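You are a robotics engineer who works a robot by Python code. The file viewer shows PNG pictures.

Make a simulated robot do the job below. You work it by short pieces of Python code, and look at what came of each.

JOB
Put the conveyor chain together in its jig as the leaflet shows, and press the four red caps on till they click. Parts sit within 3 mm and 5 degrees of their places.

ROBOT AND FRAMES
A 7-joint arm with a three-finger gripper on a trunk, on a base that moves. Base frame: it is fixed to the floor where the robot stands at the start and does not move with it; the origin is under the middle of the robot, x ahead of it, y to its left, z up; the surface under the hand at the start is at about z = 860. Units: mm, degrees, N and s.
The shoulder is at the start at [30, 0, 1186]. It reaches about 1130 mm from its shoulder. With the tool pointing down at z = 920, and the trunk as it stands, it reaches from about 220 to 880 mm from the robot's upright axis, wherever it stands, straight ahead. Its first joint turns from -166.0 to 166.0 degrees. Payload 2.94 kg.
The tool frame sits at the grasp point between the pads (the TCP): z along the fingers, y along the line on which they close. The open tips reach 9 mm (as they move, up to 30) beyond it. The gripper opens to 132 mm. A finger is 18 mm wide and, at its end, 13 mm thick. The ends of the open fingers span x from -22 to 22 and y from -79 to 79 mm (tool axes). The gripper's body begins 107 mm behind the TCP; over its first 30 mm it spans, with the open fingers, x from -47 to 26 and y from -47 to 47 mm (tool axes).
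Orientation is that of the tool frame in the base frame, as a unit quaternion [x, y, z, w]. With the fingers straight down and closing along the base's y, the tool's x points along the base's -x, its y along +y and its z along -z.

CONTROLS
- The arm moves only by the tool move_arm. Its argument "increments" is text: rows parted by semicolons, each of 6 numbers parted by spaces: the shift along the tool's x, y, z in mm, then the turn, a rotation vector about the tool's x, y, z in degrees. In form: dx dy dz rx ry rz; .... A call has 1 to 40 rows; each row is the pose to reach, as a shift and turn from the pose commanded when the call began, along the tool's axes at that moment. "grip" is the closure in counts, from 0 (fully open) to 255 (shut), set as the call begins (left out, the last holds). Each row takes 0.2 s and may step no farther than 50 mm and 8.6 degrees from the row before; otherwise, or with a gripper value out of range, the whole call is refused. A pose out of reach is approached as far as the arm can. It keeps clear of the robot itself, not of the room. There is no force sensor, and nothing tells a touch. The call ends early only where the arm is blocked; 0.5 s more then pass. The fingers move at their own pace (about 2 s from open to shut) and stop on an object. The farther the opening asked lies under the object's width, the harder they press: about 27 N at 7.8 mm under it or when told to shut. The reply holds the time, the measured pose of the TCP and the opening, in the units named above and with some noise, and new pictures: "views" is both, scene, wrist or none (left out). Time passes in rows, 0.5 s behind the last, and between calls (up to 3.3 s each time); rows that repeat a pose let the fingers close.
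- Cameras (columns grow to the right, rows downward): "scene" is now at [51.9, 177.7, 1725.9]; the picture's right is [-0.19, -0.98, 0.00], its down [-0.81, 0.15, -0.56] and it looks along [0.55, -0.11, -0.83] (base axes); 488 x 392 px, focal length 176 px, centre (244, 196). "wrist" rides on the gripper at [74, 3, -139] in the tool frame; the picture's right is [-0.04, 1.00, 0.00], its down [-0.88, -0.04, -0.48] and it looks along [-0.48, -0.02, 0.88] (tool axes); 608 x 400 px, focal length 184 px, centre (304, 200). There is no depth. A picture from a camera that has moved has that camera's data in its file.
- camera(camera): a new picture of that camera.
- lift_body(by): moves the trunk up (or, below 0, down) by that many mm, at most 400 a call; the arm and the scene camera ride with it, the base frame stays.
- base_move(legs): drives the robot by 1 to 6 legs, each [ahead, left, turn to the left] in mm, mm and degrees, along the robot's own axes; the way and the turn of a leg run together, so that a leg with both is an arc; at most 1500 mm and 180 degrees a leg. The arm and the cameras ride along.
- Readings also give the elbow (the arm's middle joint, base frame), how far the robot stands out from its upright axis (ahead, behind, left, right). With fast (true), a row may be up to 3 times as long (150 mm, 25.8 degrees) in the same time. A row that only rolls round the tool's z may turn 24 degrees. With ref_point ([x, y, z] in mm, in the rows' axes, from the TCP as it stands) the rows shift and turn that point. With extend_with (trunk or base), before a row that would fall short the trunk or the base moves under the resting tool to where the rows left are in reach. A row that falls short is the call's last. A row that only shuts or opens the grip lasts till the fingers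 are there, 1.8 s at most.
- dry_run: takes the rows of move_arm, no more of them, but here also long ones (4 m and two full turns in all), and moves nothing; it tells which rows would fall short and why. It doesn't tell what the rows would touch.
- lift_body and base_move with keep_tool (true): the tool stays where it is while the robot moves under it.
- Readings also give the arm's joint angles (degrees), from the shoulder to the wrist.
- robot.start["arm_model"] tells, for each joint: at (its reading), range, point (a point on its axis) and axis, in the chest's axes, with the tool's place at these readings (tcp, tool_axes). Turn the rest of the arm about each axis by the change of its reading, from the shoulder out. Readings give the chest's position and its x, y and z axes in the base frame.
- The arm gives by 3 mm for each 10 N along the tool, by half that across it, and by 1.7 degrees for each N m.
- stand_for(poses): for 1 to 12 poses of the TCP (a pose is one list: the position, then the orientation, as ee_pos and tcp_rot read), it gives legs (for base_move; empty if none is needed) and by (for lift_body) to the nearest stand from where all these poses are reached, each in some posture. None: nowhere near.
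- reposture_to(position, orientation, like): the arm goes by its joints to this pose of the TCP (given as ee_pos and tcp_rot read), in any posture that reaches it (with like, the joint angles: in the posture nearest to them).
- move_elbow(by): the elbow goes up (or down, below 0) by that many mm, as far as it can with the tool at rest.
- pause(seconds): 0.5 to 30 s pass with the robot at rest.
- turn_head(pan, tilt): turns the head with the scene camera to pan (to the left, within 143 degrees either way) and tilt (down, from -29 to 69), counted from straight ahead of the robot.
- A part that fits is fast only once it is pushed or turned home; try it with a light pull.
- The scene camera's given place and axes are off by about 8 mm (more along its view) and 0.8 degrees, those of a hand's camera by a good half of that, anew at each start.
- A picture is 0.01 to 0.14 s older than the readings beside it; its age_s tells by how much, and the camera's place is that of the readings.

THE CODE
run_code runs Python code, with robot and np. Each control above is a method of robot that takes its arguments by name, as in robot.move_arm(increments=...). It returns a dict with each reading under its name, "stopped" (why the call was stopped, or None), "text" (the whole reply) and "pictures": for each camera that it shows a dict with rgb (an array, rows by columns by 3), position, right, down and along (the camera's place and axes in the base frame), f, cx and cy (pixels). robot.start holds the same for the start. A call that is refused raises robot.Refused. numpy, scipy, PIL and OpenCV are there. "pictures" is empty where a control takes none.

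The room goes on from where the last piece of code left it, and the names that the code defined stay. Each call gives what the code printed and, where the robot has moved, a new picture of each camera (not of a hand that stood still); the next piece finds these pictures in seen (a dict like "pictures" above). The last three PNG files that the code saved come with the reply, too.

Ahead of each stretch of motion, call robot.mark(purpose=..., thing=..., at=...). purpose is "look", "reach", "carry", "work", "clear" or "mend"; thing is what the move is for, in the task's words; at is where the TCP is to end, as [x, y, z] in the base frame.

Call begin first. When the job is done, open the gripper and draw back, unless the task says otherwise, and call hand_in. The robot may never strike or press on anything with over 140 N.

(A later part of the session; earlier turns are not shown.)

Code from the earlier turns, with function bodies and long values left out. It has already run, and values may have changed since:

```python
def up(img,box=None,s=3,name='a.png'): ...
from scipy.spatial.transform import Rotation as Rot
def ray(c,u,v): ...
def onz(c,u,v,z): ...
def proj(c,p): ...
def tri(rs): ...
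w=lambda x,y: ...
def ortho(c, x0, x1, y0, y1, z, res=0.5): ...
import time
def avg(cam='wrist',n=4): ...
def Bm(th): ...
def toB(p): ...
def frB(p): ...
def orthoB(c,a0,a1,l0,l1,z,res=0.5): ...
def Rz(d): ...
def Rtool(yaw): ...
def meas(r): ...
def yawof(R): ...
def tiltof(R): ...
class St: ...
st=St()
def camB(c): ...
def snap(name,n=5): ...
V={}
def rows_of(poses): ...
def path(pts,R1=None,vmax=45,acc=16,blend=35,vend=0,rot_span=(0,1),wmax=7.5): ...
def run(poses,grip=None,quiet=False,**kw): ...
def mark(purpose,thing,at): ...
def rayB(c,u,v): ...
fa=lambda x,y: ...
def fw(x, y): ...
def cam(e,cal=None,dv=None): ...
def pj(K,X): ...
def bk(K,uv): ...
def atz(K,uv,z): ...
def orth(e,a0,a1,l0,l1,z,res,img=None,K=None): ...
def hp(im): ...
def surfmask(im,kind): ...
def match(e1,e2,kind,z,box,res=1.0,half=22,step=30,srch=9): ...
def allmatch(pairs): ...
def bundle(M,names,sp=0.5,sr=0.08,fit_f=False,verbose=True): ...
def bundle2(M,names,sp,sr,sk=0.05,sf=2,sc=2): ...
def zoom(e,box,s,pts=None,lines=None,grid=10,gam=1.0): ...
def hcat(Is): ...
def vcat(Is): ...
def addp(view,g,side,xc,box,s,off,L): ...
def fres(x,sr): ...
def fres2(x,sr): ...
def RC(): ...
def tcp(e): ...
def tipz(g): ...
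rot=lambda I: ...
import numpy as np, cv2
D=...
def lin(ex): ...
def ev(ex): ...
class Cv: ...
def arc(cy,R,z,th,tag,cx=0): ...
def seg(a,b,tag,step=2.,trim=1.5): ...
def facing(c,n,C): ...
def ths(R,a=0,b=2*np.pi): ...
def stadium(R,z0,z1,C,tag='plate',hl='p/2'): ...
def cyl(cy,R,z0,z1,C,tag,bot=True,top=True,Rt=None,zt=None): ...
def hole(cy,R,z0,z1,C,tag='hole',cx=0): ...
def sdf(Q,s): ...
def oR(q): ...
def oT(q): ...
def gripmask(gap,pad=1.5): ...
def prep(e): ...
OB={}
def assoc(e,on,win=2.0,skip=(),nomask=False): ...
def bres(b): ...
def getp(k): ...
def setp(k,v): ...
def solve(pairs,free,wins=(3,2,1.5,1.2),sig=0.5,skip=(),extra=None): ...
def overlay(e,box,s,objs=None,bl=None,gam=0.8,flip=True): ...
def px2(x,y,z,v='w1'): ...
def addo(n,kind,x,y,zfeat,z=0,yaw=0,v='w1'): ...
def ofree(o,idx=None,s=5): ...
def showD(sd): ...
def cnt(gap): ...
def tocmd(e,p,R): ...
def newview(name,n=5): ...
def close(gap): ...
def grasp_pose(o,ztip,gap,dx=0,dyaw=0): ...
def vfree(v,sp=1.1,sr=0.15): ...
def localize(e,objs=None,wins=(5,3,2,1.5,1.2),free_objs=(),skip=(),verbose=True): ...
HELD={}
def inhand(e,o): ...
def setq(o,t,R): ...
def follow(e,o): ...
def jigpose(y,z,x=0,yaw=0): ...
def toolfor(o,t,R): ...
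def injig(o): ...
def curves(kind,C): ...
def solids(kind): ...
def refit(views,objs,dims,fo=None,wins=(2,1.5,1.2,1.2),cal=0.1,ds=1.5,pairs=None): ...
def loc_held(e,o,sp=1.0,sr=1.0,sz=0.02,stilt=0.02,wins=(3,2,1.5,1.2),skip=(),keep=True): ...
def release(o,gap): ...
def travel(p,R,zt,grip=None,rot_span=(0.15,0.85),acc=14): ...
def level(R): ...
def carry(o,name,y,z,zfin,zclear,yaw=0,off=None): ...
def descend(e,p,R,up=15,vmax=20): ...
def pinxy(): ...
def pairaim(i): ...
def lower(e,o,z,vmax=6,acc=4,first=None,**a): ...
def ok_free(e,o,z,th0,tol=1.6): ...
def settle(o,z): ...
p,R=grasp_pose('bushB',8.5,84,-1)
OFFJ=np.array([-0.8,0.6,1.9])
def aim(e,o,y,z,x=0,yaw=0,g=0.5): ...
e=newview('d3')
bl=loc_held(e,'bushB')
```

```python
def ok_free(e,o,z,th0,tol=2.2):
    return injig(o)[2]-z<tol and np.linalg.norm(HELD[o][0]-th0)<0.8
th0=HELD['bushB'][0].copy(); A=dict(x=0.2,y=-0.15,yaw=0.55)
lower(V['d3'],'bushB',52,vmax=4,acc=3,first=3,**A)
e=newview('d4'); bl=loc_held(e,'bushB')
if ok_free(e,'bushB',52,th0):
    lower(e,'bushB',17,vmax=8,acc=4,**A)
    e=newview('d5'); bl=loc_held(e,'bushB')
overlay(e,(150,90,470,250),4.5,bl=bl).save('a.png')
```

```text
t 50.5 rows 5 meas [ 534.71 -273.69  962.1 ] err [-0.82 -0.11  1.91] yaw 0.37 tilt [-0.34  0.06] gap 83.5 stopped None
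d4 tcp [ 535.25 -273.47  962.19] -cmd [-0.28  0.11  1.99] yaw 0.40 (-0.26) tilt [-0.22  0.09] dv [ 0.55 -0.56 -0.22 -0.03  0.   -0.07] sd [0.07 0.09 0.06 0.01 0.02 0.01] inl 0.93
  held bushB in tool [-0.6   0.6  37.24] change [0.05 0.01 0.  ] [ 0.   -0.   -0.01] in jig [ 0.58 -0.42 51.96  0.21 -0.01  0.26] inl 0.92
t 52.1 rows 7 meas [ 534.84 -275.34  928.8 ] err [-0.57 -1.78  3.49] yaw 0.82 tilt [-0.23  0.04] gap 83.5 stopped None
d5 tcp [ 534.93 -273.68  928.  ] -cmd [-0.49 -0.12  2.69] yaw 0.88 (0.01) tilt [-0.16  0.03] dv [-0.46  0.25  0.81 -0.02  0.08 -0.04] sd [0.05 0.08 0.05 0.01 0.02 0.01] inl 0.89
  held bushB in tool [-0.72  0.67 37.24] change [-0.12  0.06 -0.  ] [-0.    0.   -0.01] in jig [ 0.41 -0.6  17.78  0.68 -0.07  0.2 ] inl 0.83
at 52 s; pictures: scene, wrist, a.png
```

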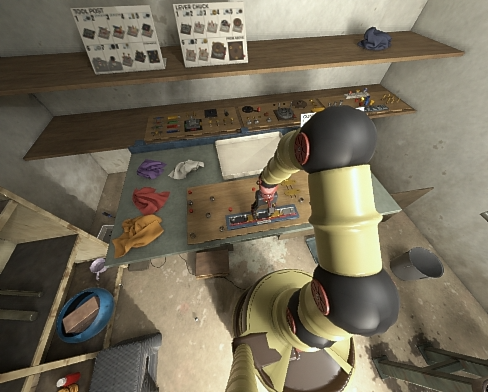

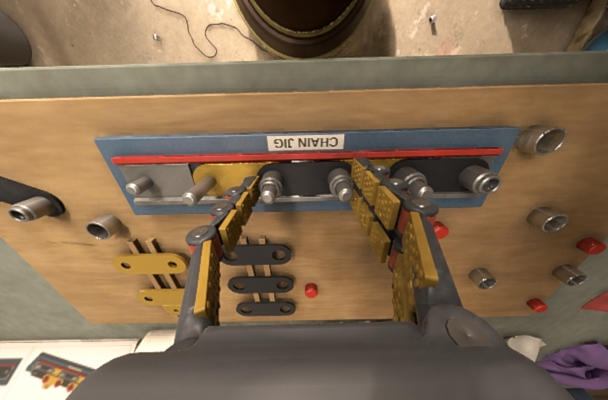

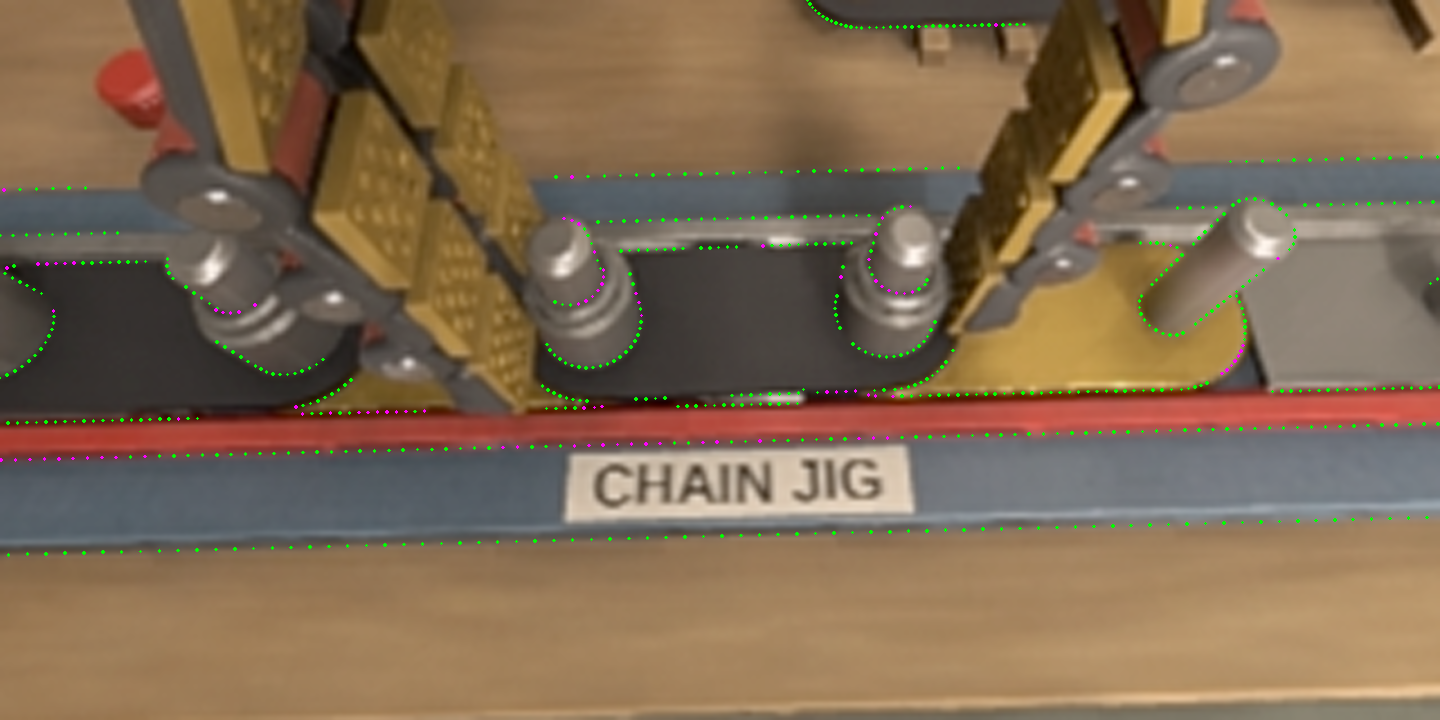

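```python
release('second bush link',97); settle('bushB',17.6)
p,R=grasp_pose('bushA',8,84,-0.8)
mark('reach','third bush link',p)
travel(p+[0,0,26]-np.array([0,0.3,1.5]),R,D['zb']+100)
e=newview('e1'); bl=localize(e,free_objs=['bushA']); print(OB['bushA'])
def descend(e,p,R,up=15,vmax=20,zoff=2.0):
    pc,Rc=tocmd(e,p,R); pc[2]=p[2]-(0.2*(p[2]-pc[2])+0.8*zoff)
    return run(path([pc+[0,0,up],pc],Rz(yawof(Rc)-yawof(st.R))@st.R,vmax=vmax,acc=9,blend=8))
p2,R=grasp_pose('bushA',8,84,-0.8)
assert np.linalg.norm(p2-p)<3
descend(e,p2,R,16)
close(76); e=newview('e2'); bl=localize(e,free_objs=['bushA']); HELD['bushA']=inhand(e,'bushA'); print(HELD['bushA'][0],OB['bushA'][1][3]-yawof(tcp(e)[1]))
overlay(e,(220,120,400,240),5,bl=bl).save('a.png')
```

```text
t 53.1 rows 1 meas [ 534.81 -275.44  928.3 ] err [-0.61 -1.88  2.99] yaw 0.82 tilt [-0.13 -0.09] gap 97.3 stopped None
t 56.6 rows 12 meas [ 550.48 -602.43  936.  ] err [-0.82  0.24  4.54] yaw -27.84 tilt [0. 0.] gap 97.3 stopped None
e1 tcp [ 551.46 -600.28  934.72] -cmd [0.15 2.4  3.26] yaw -27.82 (-0.08) tilt [ 0.01 -0.08] dv [ 0.32  0.46  0.06 -0.01 -0.04 -0.03] sd [0.13 0.19 0.17 0.05 0.03 0.03] inl 0.92
['bush', array([ 552.07, -602.72,    0.  ,  -27.75,    0.  ,    0.  ])]
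t 57.8 rows 4 meas [ 549.67 -605.76  907.6 ] err [-1.54 -1.02  2.89] yaw -27.84 tilt [0. 0.] gap 97.3 stopped None
t 59.6 rows 1 meas [ 550.22 -605.43  908.  ] err [-0.99 -0.69  3.29] yaw -27.84 tilt [-0.06  0.15] gap 83.6 stopped None
e2 tcp [ 551.41 -603.77  907.91] -cmd [0.2  0.98 3.2 ] yaw -27.78 (-0.11) tilt [-0.08  0.09] dv [-0.82 -0.33  1.04  0.11  0.06  0.02] sd [0.12 0.18 0.17 0.05 0.04 0.03] inl 0.91
[-0.44  0.51 34.92] 0.1476576800982805
at 60 s; pictures: scene, wrist, a.png
```

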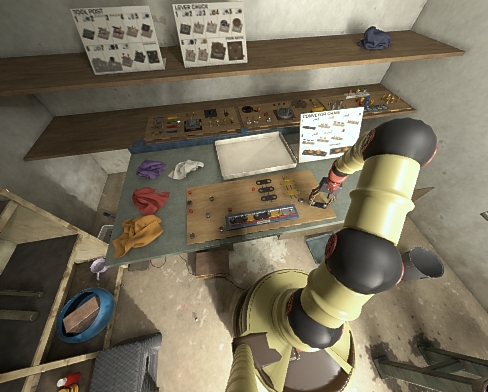

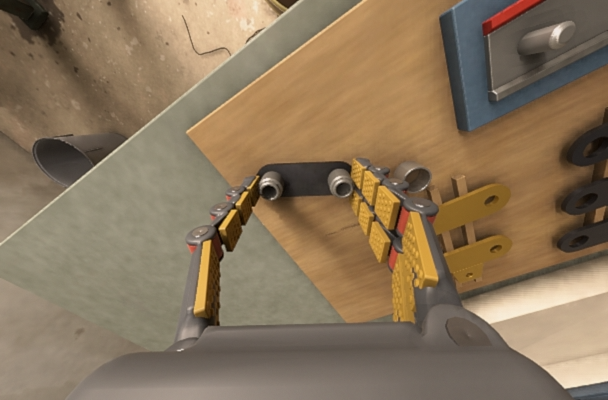

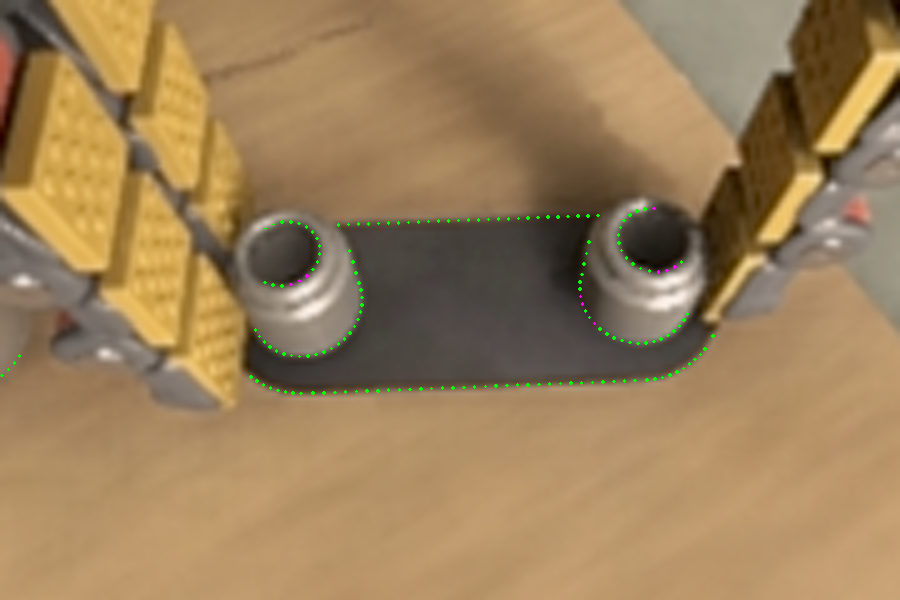

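```python
carry('bushA','third bush link',-127,64,17.5,74)
e=newview('e3'); bl=loc_held(e,'bushA')
localize(V['d5'],free_objs=['pinA']); print(pinxy(),pairaim(0))
overlay(e,(150,90,470,250),4.5,bl=bl).save('a.png')
```

```text
t 62.5 rows 10 meas [ 536.77 -402.68  970.4 ] err [ 0.87 -2.19  0.39] yaw 0.01 tilt [-0.09  0.13] gap 83.6 stopped None
e3 tcp [ 536.6  -400.37  970.86] -cmd [0.7  0.13 0.85] yaw -0.06 (-0.10) tilt [-0.03 -0.01] dv [ 0.62  0.55 -0.11  0.04  0.07 -0.03] sd [0.09 0.1  0.1  0.01 0.02 0.01] inl 0.90
  held bushA in tool [-0.51  0.62 34.92] change [-0.07  0.11 -0.  ] [ 0.   -0.    0.08] in jig [   1.55 -127.38   62.95   -0.02   -0.05   -0.08] inl 0.87
d5 tcp [ 534.88 -273.7   928.03] -cmd [-0.53 -0.14  2.72] yaw 0.87 (0.00) tilt [-0.16  0.03] dv [-0.51  0.24  0.83 -0.02  0.08 -0.05] sd [0.05 0.08 0.06 0.01 0.02 0.01] inl 0.88
[[   0.   -158.75]
 [   0.56  -95.78]
 [   0.95  -32.28]
 [  -0.1    31.48]
 [   0.14   94.98]
 [   0.    158.75]] {'y': np.float64(-127.26665553748768), 'x': np.float64(0.2786860549279195), 'yaw': np.float64(-0.5071607861669839)}
at 63 s; pictures: scene, wrist, a.png
```

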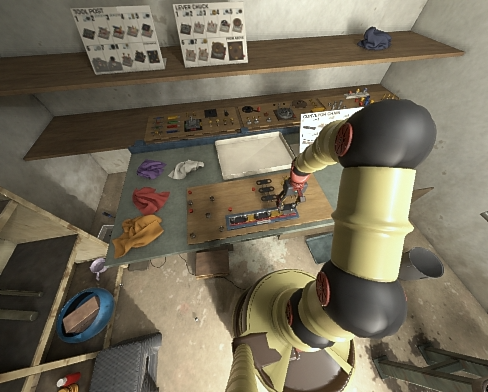

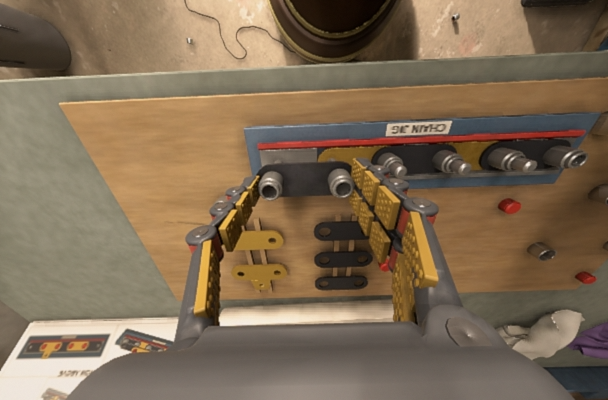

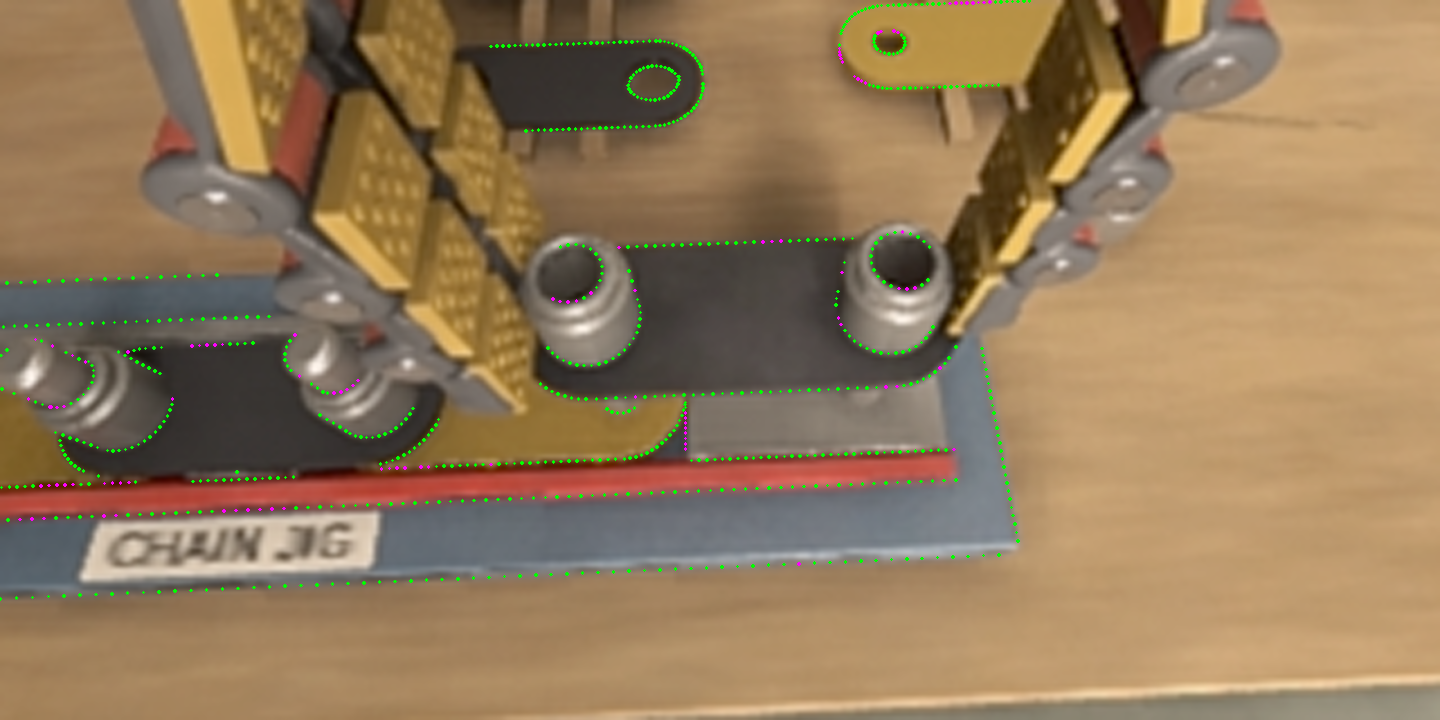

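```python
th0=HELD['bushA'][0].copy(); A=dict(x=0.25,y=-127.25,yaw=-0.4,g=0.65)
lower(V['e3'],'bushA',52,vmax=4,acc=3,first=2,**A)
e=newview('e4'); bl=loc_held(e,'bushA')
if ok_free(e,'bushA',52,th0):
    lower(e,'bushA',17,vmax=7,acc=4,**A)
    e=newview('e5'); bl=loc_held(e,'bushA')
overlay(e,(150,90,470,250),4.5,bl=bl).save('a.png')
```

```text
t 63.7 rows 5 meas [ 534.   -402.39  960.1 ] err [-1.12 -1.86  1.93] yaw -0.46 tilt [-0.25 -0.07] gap 83.6 stopped None
e4 tcp [ 535.06 -400.76  960.37] -cmd [-0.06 -0.23  2.2 ] yaw -0.58 (-0.21) tilt [-0.1  0. ] dv [ 0.03  0.51 -0.31  0.01  0.06  0.04] sd [0.09 0.1  0.1  0.01 0.02 0.01] inl 0.88
  held bushA in tool [-0.37  0.64 34.92] change [0.13 0.01 0.  ] [ 0.   -0.   -0.04] in jig [  -0.16 -127.74   52.46   -0.58   -0.03   -0.01] inl 0.91
t 65.5 rows 7 meas [ 534.17 -401.07  926.4 ] err [-1.62 -0.74  3.44] yaw -0.35 tilt [-0.09  0.13] gap 83.6 stopped None
e5 tcp [ 535.02 -400.38  925.59] -cmd [-0.77 -0.04  2.62] yaw -0.35 (-0.09) tilt [0.01 0.08] dv [-1.16  0.93 -0.33 -0.    0.08 -0.12] sd [0.07 0.1  0.1  0.02 0.02 0.01] inl 0.85
  held bushA in tool [-0.5   0.71 34.92] change [-0.13  0.08 -0.  ] [-0.   -0.   -0.21] in jig [  -0.01 -127.23   17.68   -0.56    0.04   -0.12] inl 0.84
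at 66 s; pictures: scene, wrist, a.png
```

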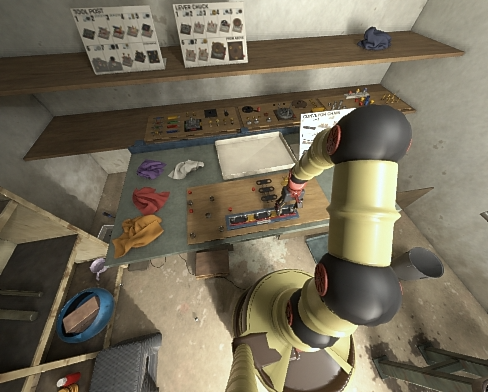

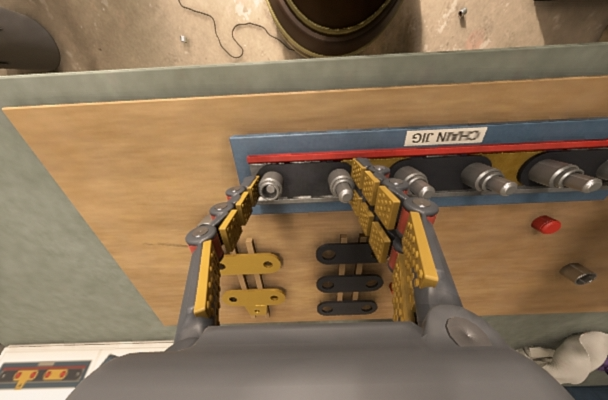

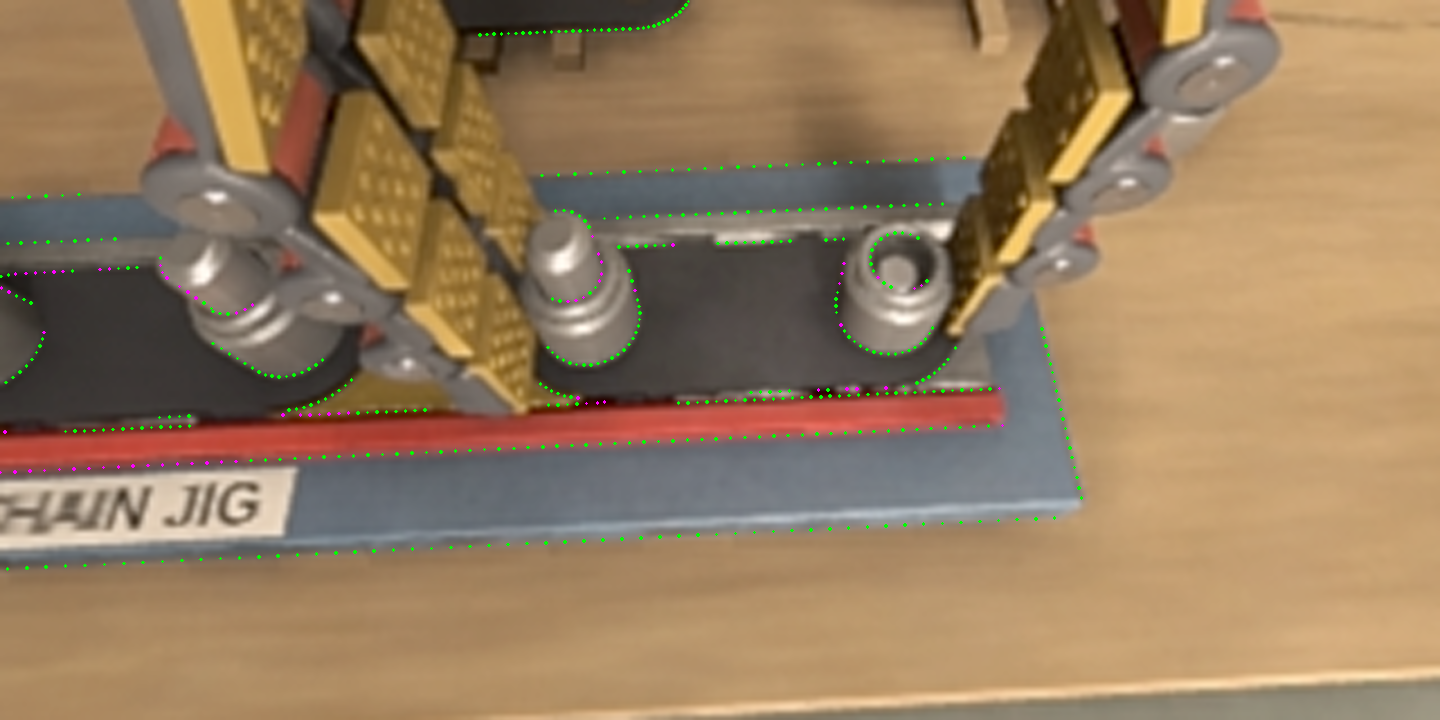

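```python
def letgo(name,gap,rise,hold=3):
    top=st.p+[0,0,rise]; mark('clear',name,top+OFFJ)
    return run([(st.p,st.R)]*hold+path([top],vmax=35,acc=14),grip=cnt(gap))
letgo('third bush link',97,48); settle('bushA',17.6)
e=newview('e6'); bl=localize(e,free_objs=['bushA','bushB','bushC','pinA','pinB'])
for o in('bushA','bushB','bushC','pinA','pinB'): print(o,injig(o))
MOV=['bushA','bushB','bushC','pinA','pinB']
static=[o for o in OB if o not in MOV]
vs=['w1','a2','a3','a8','b1','b2','b6','c1','c2','c3','c5','d1','d3','d5','e1','e3','e5','e6']
saved={o:OB[o][1].copy() for o in MOV}
# old views: only the things that have not moved since
for v in vs[:-1]: V[v]['objs']=list(static)
pairs=[(v,o) for v in vs for o in static if not(o=='jig' and v in('c3','c5','d3','d5','e3','e5','b6'))]+[(v,'jig') for v in('c3','c5','d3','d5','e3','e5','b6')]
t=time.time(); bl=refit(vs,static,['rr','rri','hr','rc','hc','rh','ryh','tabw','tabl'],fo=[o for o in static if o!='jig'],pairs=pairs,ds=0.5,cal=0.05); print(time.time()-t)
for o in static: print(o,OB[o][1][:4])
overlay(V['e6'],(200,90,608,290),3.6,bl=bl).save('a.png')
overlay(V['c2'],(370,0,608,320),4,bl=bl).save('b.png')
```

```text
t 67.9 rows 7 meas [ 534.31 -399.84  972.7 ] err [-1.48  0.49  1.74] yaw -0.35 tilt [-0.2   0.15] gap 97.3 stopped None
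e6 tcp [ 534.58 -399.4   972.9 ] -cmd [-1.21  0.94  1.94] yaw -0.39 (-0.13) tilt [-0.04  0.05] dv [-0.67 -0.4  -0.34 -0.03  0.04  0.  ] sd [0.1  0.12 0.12 0.01 0.02 0.01] inl 0.90
bushA [  -0.08 -127.15   17.6    -0.67    0.      0.  ]
bushB [ 0.66 -0.32 17.6   0.31  0.    0.  ]
bushC [  0.35 127.36  17.6   -0.25   0.     0.  ]
pinA [  0.28 -63.71  13.5    0.88   0.     0.  ]
pinB [ 0.35 63.49 13.5   0.01  0.    0.  ]
rh 8.75(0.02)  ryh 5.40(0.03)  rr 12.56(0.02)  rri 10.83(0.02)  hr 17.57(0.03)  rc 9.45(0.03)  hc 12.27(0.06)  tabw 16.53(0.09)  tabl 43.68(0.12)
cal [-0.38  0.4  -0.21]
w1 [ 573.25 -228.43 1195.31] [0.35 0.82 0.41] -0.07 [0.01 0.03] [ 0.84 -1.03 -0.26 -0.02 -0.11 -0.05]
a2 [ 609.93 -608.6   966.59] [ 0.43 -0.4   1.59] 0.04 [0.13 0.33] [ 0.29 -0.23 -0.    0.01  0.02  0.07]
a3 [ 628.3  -603.96  915.84] [1.18 1.23 2.43] 0.14 [-0.18  0.29] [ 0.36 -0.24 -0.46 -0.11  0.08  0.08]
a8 [ 540.31 -336.66  946.49] [-0.54  0.68  3.08] -0.13 [-0.12  0.13] [-0.91  0.28  1.    0.03  0.11  0.05]
b1 [ 751.72 -127.24  955.26] [-0.3   2.4   2.19] 0.14 [-0.18 -0.12] [ 0.33  0.36  0.95  0.09 -0.11 -0.  ]
b2 [ 752.46 -129.61  914.96] [-0.49  1.84  1.71] 0.20 [-0.16 -0.07] [ 0.36 -0.12 -0.68  0.07  0.02 -0.03]
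b6 [ 540.63 -209.15  927.93] [-1.08  0.8   1.1 ] -0.27 [-0.27 -0.17] [-0.04  0.29 -0.16 -0.01  0.04  0.01]
c1 [ 640.17 -189.88  934.  ] [0.2 1.  2.5] -0.20 [-0.17  0.12] [-0.43 -0.42 -0.2  -0.02 -0.04  0.01]
c2 [ 639.38 -190.1   905.93] [-0.77  1.23  2.31] 0.09 [0.01 0.02] [ 0.33  0.29  0.31 -0.03  0.03 -0.  ]
c3 [ 533.43 -145.99  970.37] [-1.22  0.73  2.67] 0.21 [-0.1  0.1] [ 1.39  0.43 -0.41 -0.07  0.06 -0.02]
c5 [ 533.99 -145.97  923.8 ] [-0.6   0.79  3.13] 0.18 [-0.07  0.02] [ 0.89 -0.08  0.69  0.03 -0.   -0.  ]
d1 [ 733.26 -597.83  931.09] [-0.02 -0.12 -0.37] 0.04 [-0.01  0.17] [ 1.53 -0.37 -0.72  0.01 -0.01  0.01]
d3 [ 534.62 -273.36  975.34] [-0.72  0.36  3.02] 0.15 [-0.08  0.1 ] [-0.64 -0.47  1.85 -0.08 -0.02 -0.05]
d5 [ 534.97 -273.5   928.26] [-0.45  0.06  2.95] 0.01 [-0.16  0.02] [-0.43  0.45  1.06 -0.03  0.07 -0.04]
e1 [ 551.65 -600.44  935.1 ] [0.34 2.23 3.63] -0.03 [ 0.01 -0.09] [ 0.48  0.25  0.43 -0.01 -0.04  0.02]
e3 [ 536.74 -400.15  971.12] [0.84 0.35 1.12] -0.09 [-0.03 -0.02] [ 0.76  0.77  0.16  0.03  0.08 -0.02]
e5 [ 535.06 -400.15  925.99] [-0.73  0.18  3.03] -0.10 [-0.02  0.07] [-1.05  1.19  0.11 -0.01  0.11 -0.13]
e6 [ 534.69 -399.29  973.07] [-1.1   1.04  2.11] -0.11 [-0.02  0.06] [-0.6  -0.32 -0.2  -0.03  0.02  0.02]
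27.494244813919067
jig [ 535.12 -272.39    0.      0.19]
in1 [ 645.54 -341.91    7.85    0.23]
in2 [ 705.58 -341.71    7.87    0.29]
in3 [ 765.69 -341.51    7.82    0.28]
outer [ 658.81 -486.67    7.44    0.29]
tab [ 731.24 -486.75    7.43    0.33]
ro1 [ 595.83 -515.57    0.      0.  ]
ro2 [504.95 -50.19   0.     0.  ]
ro3 [597.82  12.88   0.     0.  ]
ro4 [496.79  97.42   0.     0.  ]
ro5 [701.5  -17.28   0.     0.  ]
ro6 [697.74 106.43   0.     0.  ]
cap1 [ 725.38 -267.45    0.      0.  ]
cap2 [ 613.02 -109.97    0.      0.  ]
cap3 [644.62 102.62   0.     0.  ]
cap4 [774.48 107.48   0.     0.  ]
at 68 s; pictures: scene, wrist, a.png, b.png
```

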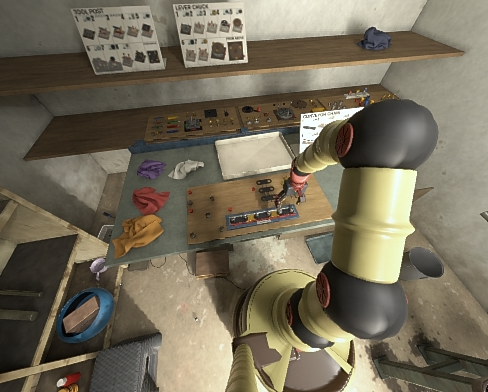

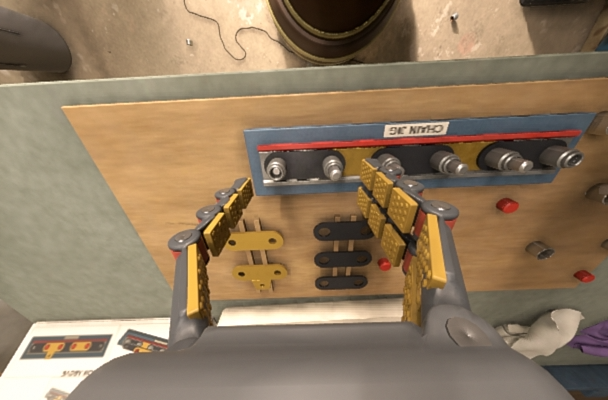

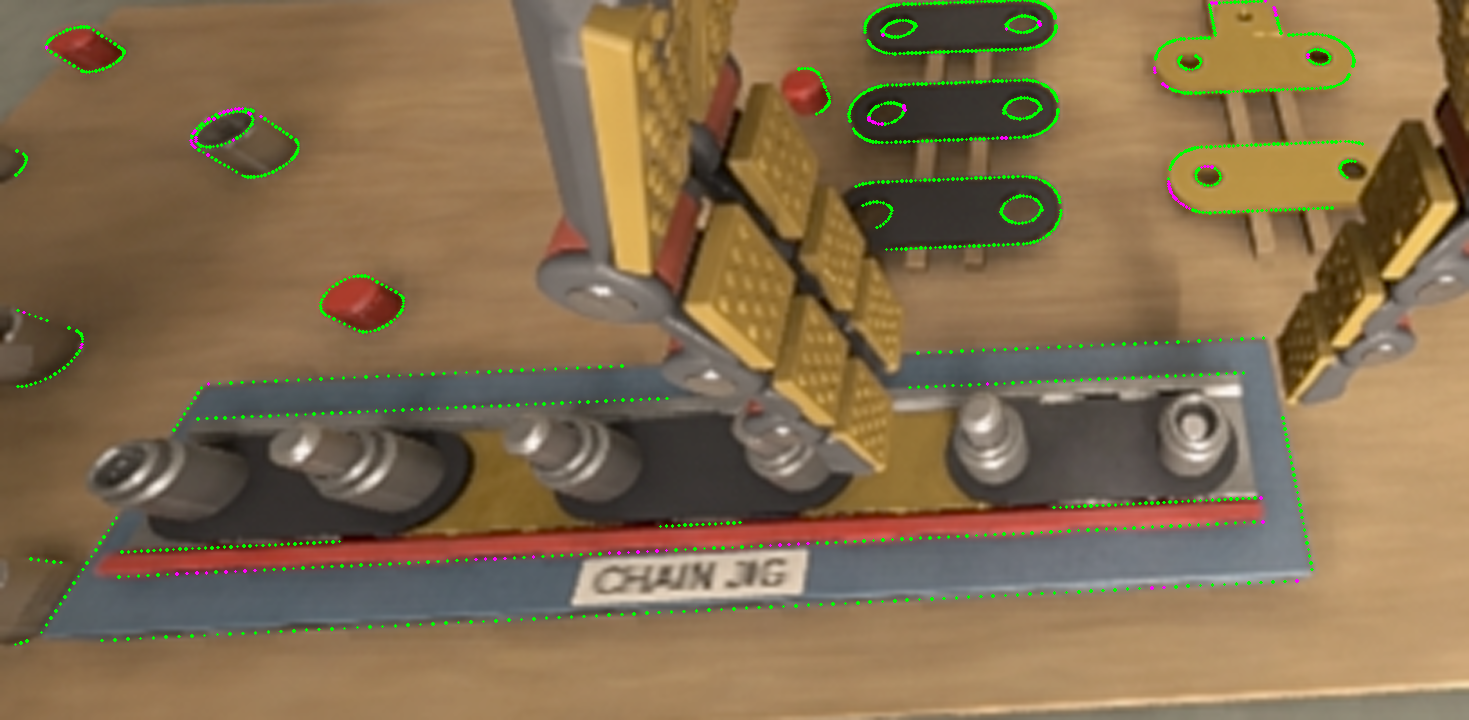

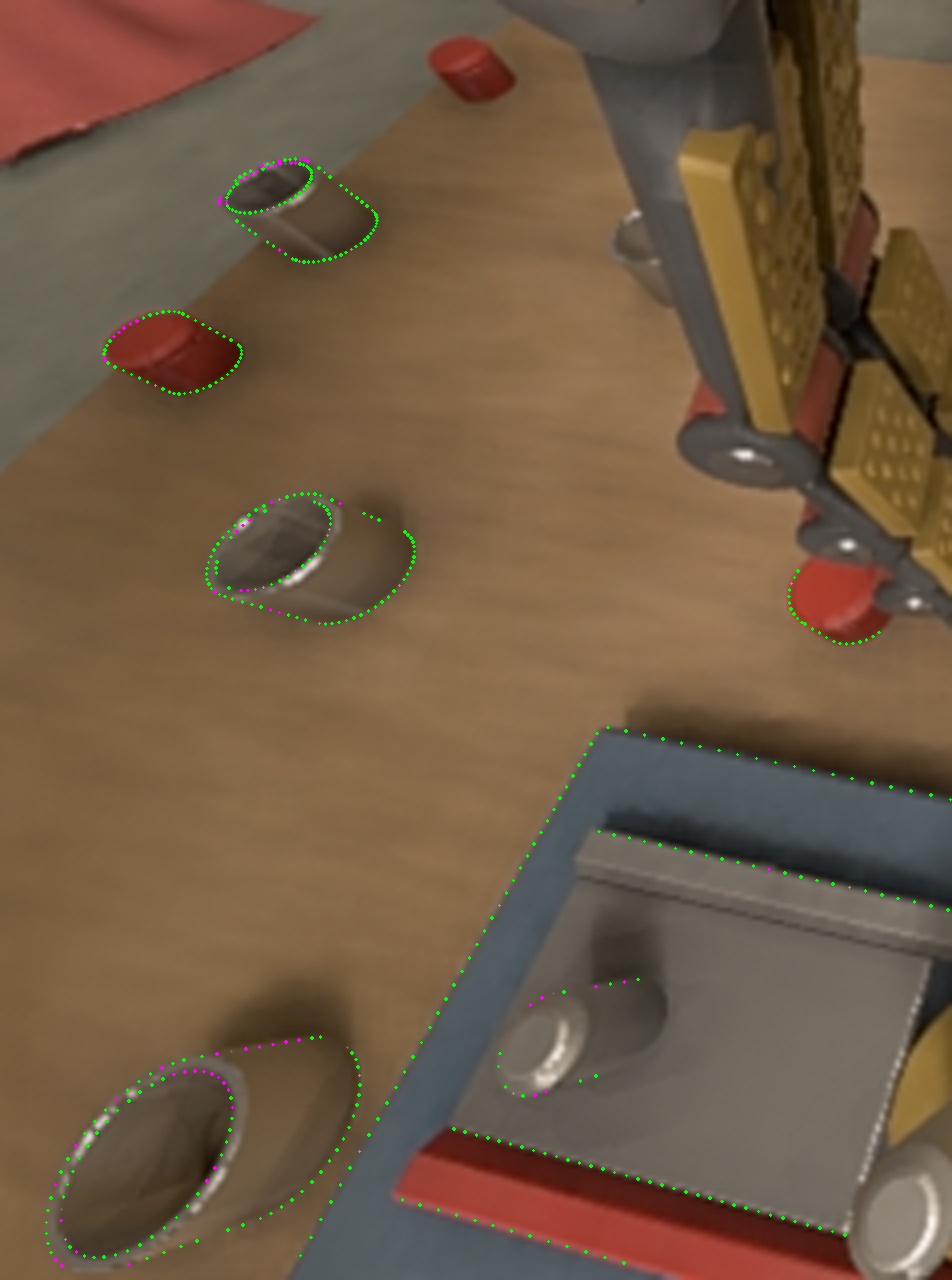

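```python
V['e6']['objs']=list(OB)
def reach_small(o,name,yaw,ztip,width,gap,off,zt=None):
    OB[o][1][3]=yaw
    p,R=grasp_pose(o,ztip,width,-0.6); mark('reach',name,p)
    travel(p-off,R,st.p[2] if zt is None else zt,grip=cnt(gap),acc=10,rot_span=(0.05,0.7))
def grip_small(o,vname,ask,tolx=2.8):
    e=newview(vname); bl=localize(e,free_objs=[o]); th=inhand(e,o)[0]; print('  before closing',th)
    if abs(th[0]+0.6)>tolx or abs(th[1])>4 or not(32<th[2]<37.8): 
        overlay(e,(240,130,370,230),8,bl=bl).save('a.png'); return False
    close(ask); e=newview(vname+'g'); bl=localize(e,free_objs=[o]); HELD[o]=inhand(e,o); print('  held',HELD[o][0])
    overlay(e,(240,130,370,230),8,bl=bl).save('a.png'); return True
reach_small('ro1','first roller',12,5,25,42,np.array([0,0.5,1.8]))
grip_small('ro1','f1',18)
```

```text
t 70.1 rows 9 meas [ 593.52 -520.73  906.8 ] err [-1.72 -4.54  1.14] yaw 12.02 tilt [0.01 0.11] gap 41.7 stopped None
f1 tcp [ 594.76 -518.44  907.58] -cmd [-0.48 -2.24  1.91] yaw 11.98 (-0.02) tilt [0.09 0.11] dv [ 0.37  0.67  0.44 -0.   -0.06 -0.05] sd [0.12 0.1  0.11 0.03 0.03 0.02] inl 0.88
  before closing [-1.45  2.74 34.6 ]
t 72.4 rows 1 meas [ 592.45 -518.73  906.2 ] err [-2.78 -2.54  0.54] yaw 12.02 tilt [-0.11  0.12] gap 24.9 stopped None
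f1g tcp [ 594.21 -517.45  906.95] -cmd [-1.03 -1.26  1.28] yaw 11.98 (-0.02) tilt [-0.01  0.21] dv [-0.33 -0.81 -0.08 -0.1  -0.07 -0.02] sd [0.12 0.1  0.12 0.03 0.03 0.02] inl 0.88
  held [-1.08  0.24 33.96]
at 72 s; pictures: scene, wrist, a.png
```

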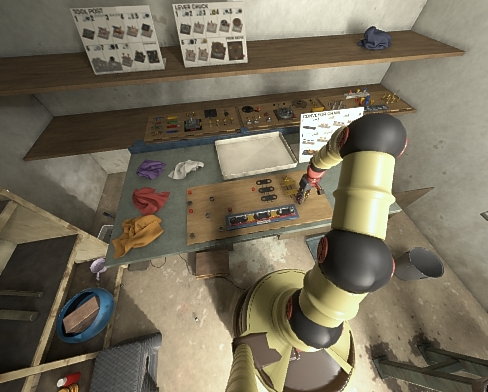

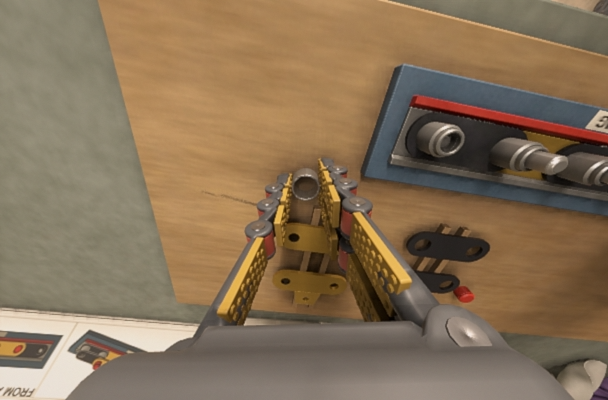

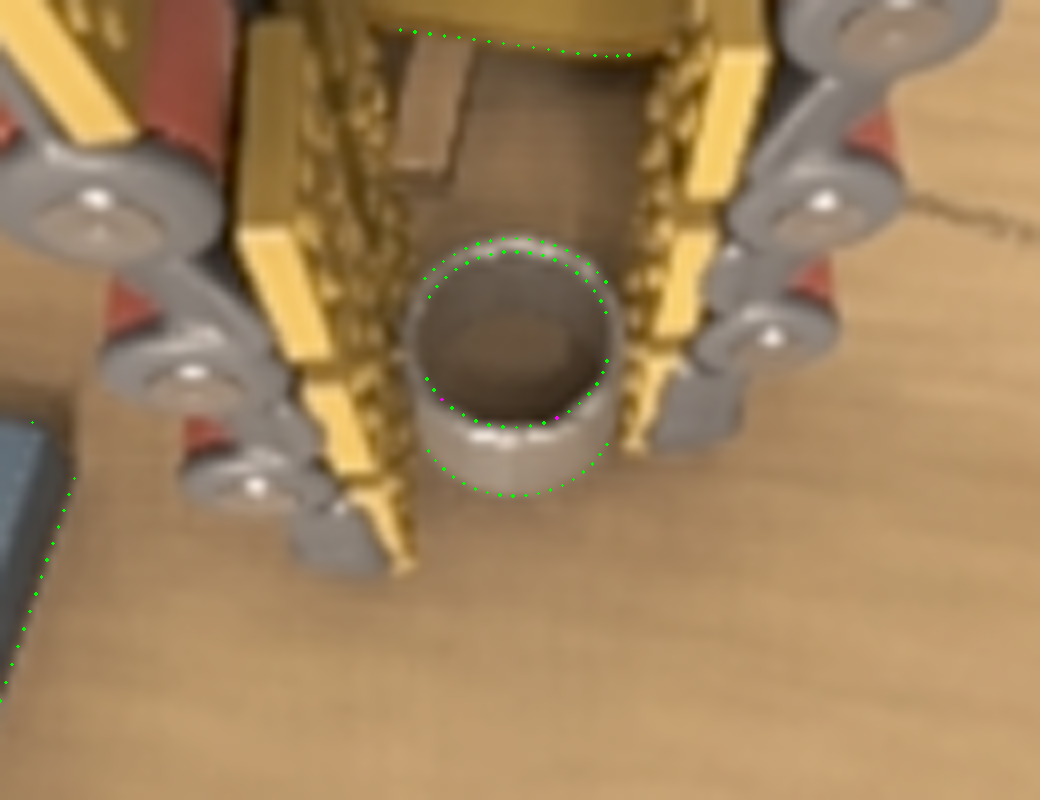

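```python
def bushxy():
    j=OB['jig'][1]; out=[]
    for o in('bushA','bushB','bushC'):
        q=OB[o][1]
        for s in(-1,1): out.append((oR(j).T@(oT(q)+oR(q)@[0,s*31.75,0]-oT(j)))[:2])
    return np.array(out)
BX=bushxy(); print(BX)
def loc_held(e,o,sp=1.0,sr=1.0,sz=0.02,stilt=0.02,wins=(3,2,1.5,1.2),skip=(),keep=True):
    follow(e,o); bl=localize(e,[k for k in e['objs'] if k!=o],skip=skip); follow(e,o)
    if OB[o][0] in('roller','cap'): sr=0.001
    free={('O',o,i):(None,s) for i,s in enumerate((sp,sp,sz,sr,stilt,stilt))}
    b2,sd=solve([(e['name'],o)],free,wins=wins,skip=skip)
    th,Rh=inhand(e,o); print('  held',o,'in tool',th,'change',th-HELD[o][0],np.degrees(Rot.from_matrix(HELD[o][1].T@Rh).as_rotvec()),'in jig',injig(o),'inl %.2f'%(np.mean(abs(b2[0]['r'])<.5) if b2 else 0))
    if keep: HELD[o]=(th,Rh)
    return bl+b2
OFFJ=np.array([-0.7,0.5,2.0])
carry('ro1','first roller',BX[0][1],49,21.3,60)
e=newview('f2'); bl=loc_held(e,'ro1',wins=(1.5,1.2))
overlay(e,(220,120,400,240),6,bl=bl).save('a.png')
```

```text
[[  -0.45 -158.9 ]
 [   0.3   -95.41]
 [   0.83  -32.07]
 [   0.48   31.43]
 [   0.21   95.61]
 [   0.49  159.1 ]]
t 74.5 rows 8 meas [ 532.93 -432.1   955.1 ] err [-2.34 -0.07  1.15] yaw 0.23 tilt [-0.07  0.25] gap 24.9 stopped None
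f2 tcp [ 534.04 -431.14  955.37] -cmd [-1.23  0.89  1.42] yaw 0.17 (0.01) tilt [-0.13  0.21] dv [ 0.87  0.94 -0.15 -0.18 -0.01  0.01] sd [0.12 0.1  0.12 0.02 0.03 0.01] inl 0.84
  held ro1 in tool [-1.19  0.11 33.96] change [-0.11 -0.13 -0.  ] [ 0. -0.  0.] in jig [  -0.5  -158.51   48.42    0.01    0.      0.16] inl 0.83
at 74 s; pictures: scene, wrist, a.png
```

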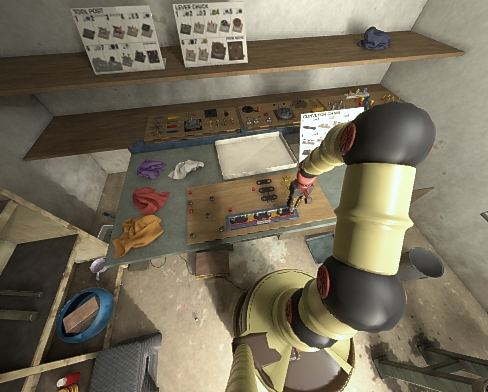

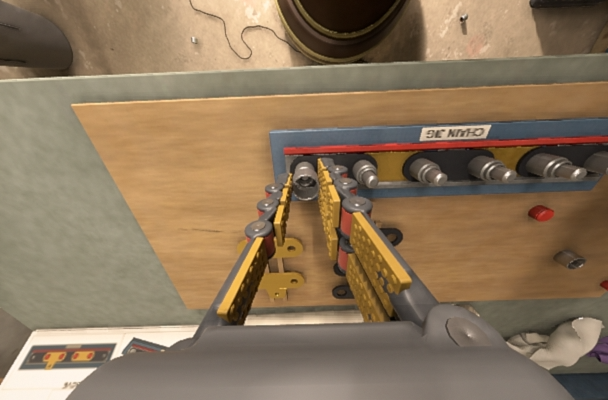

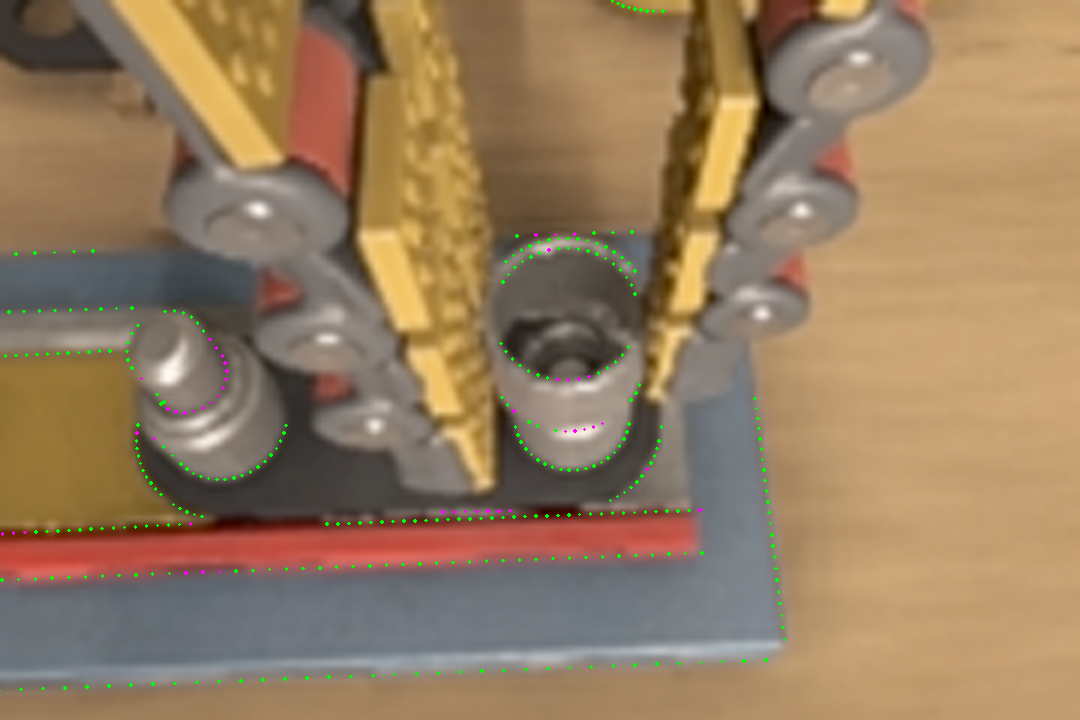

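```python
th0=HELD['ro1'][0].copy(); A=dict(x=-0.2,y=-158.85)
lower(V['f2'],'ro1',34,vmax=5,acc=3,first=3,**A)
e=newview('f3'); bl=loc_held(e,'ro1',wins=(1.5,1.2))
if ok_free(e,'ro1',34,th0):
    lower(e,'ro1',21.2,vmax=6,acc=4,**A)
    e=newview('f4'); bl=loc_held(e,'ro1',wins=(1.5,1.2))
hcat([zoom(V[n],(270,145,345,215),8,grid=0).rotate(180) for n in('f3',e['name'])]).save('a.png')
```

```text
t 75.7 rows 5 meas [ 533.44 -431.86  940.4 ] err [-1.86  0.31  1.36] yaw 0.23 tilt [-0.07  0.25] gap 24.9 stopped None
f3 tcp [ 534.23 -431.08  941.35] -cmd [-1.07  1.09  2.31] yaw 0.19 (0.03) tilt [-0.07  0.33] dv [ 0.02  1.17 -0.16  0.06 -0.    0.04] sd [0.11 0.1  0.12 0.02 0.03 0.01] inl 0.84
  held ro1 in tool [-1.11  0.12 33.96] change [ 0.08  0.01 -0.  ] [ 0. -0.  0.] in jig [  -0.34 -158.37   34.4     0.02    0.12    0.1 ] inl 0.86
t 76.9 rows 4 meas [ 534.46 -431.71  928.9 ] err [-0.8   0.64  2.8 ] yaw 0.23 tilt [-0.07  0.25] gap 24.9 stopped None
f4 tcp [ 535.35 -431.38  928.75] -cmd [0.1  0.97 2.65] yaw 0.21 (0.06) tilt [0.   0.32] dv [ 0.1   0.23 -0.93  0.01 -0.07  0.05] sd [0.1  0.09 0.12 0.02 0.03 0.01] inl 0.81
  held ro1 in tool [-1.08  0.25 33.96] change [0.03 0.13 0.  ] [-0.  0. -0.] in jig [   0.79 -158.55   21.8     0.05    0.11    0.03] inl 0.73
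at 77 s; pictures: scene, wrist, a.png
```

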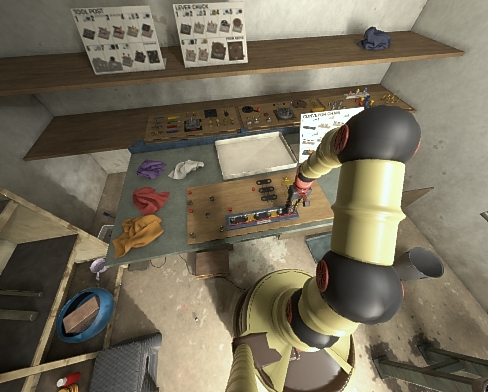

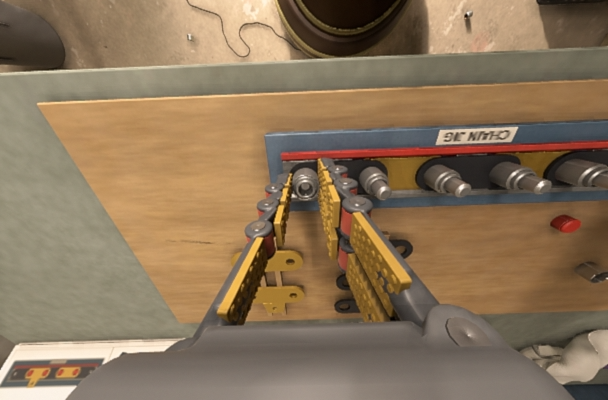

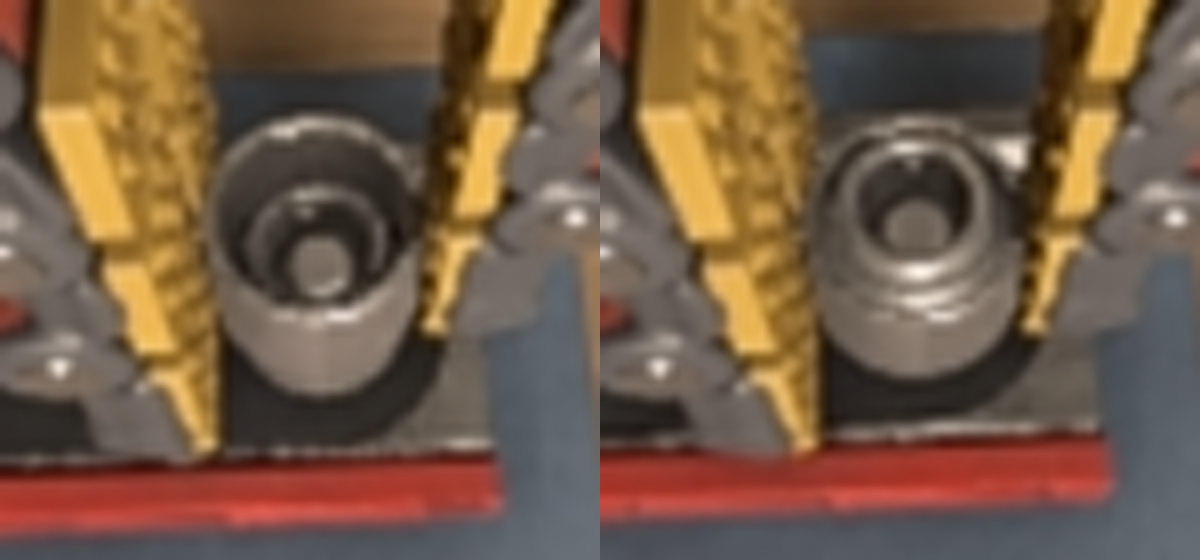

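```python
def seat_roller(o,i):
    settle(o,21.3); t,R=jigpose(BX[i][1],21.3,BX[i][0]); OB[o][1][:2]=t[:2]
release('first roller',40); seat_roller('ro1',0)
reach_small('ro2','second roller',-60,5,25,40,np.array([-0.7,1.0,2.0]),zt=D['zb']+100)
grip_small('ro2','g1',18)
```

```text
t 77.9 rows 1 meas [ 534.53 -432.38  926.9 ] err [-0.73 -0.03  0.8 ] yaw 0.23 tilt [-0.07  0.25] gap 40.0 stopped None
t 82.7 rows 19 meas [504.38 -52.14 906.8 ] err [-0.97 -1.47  1.34] yaw -59.87 tilt [-0.09  0.07] gap 40.0 stopped None
g1 tcp [505.11 -50.28 907.02] -cmd [-0.24  0.39  1.56] yaw -59.92 (0.08) tilt [0.16 0.24] dv [-0.2   0.54 -0.51  0.08 -0.15  0.07] sd [0.12 0.19 0.13 0.04 0.04 0.03] inl 0.89
  before closing [ 0.24  0.13 34.03]
t 84.4 rows 1 meas [504.14 -51.94 907.3 ] err [-1.21 -1.27  1.84] yaw -59.87 tilt [-0.25  0.06] gap 24.5 stopped None
g1g tcp [504.91 -50.25 907.37] -cmd [-0.44  0.42  1.91] yaw -59.92 (0.08) tilt [0.03 0.18] dv [ 0.69  0.76 -1.94  0.06 -0.15  0.04] sd [0.12 0.2  0.14 0.04 0.04 0.03] inl 0.90
  held [ 0.33  0.46 34.39]
at 84 s; pictures: scene, wrist, a.png
```

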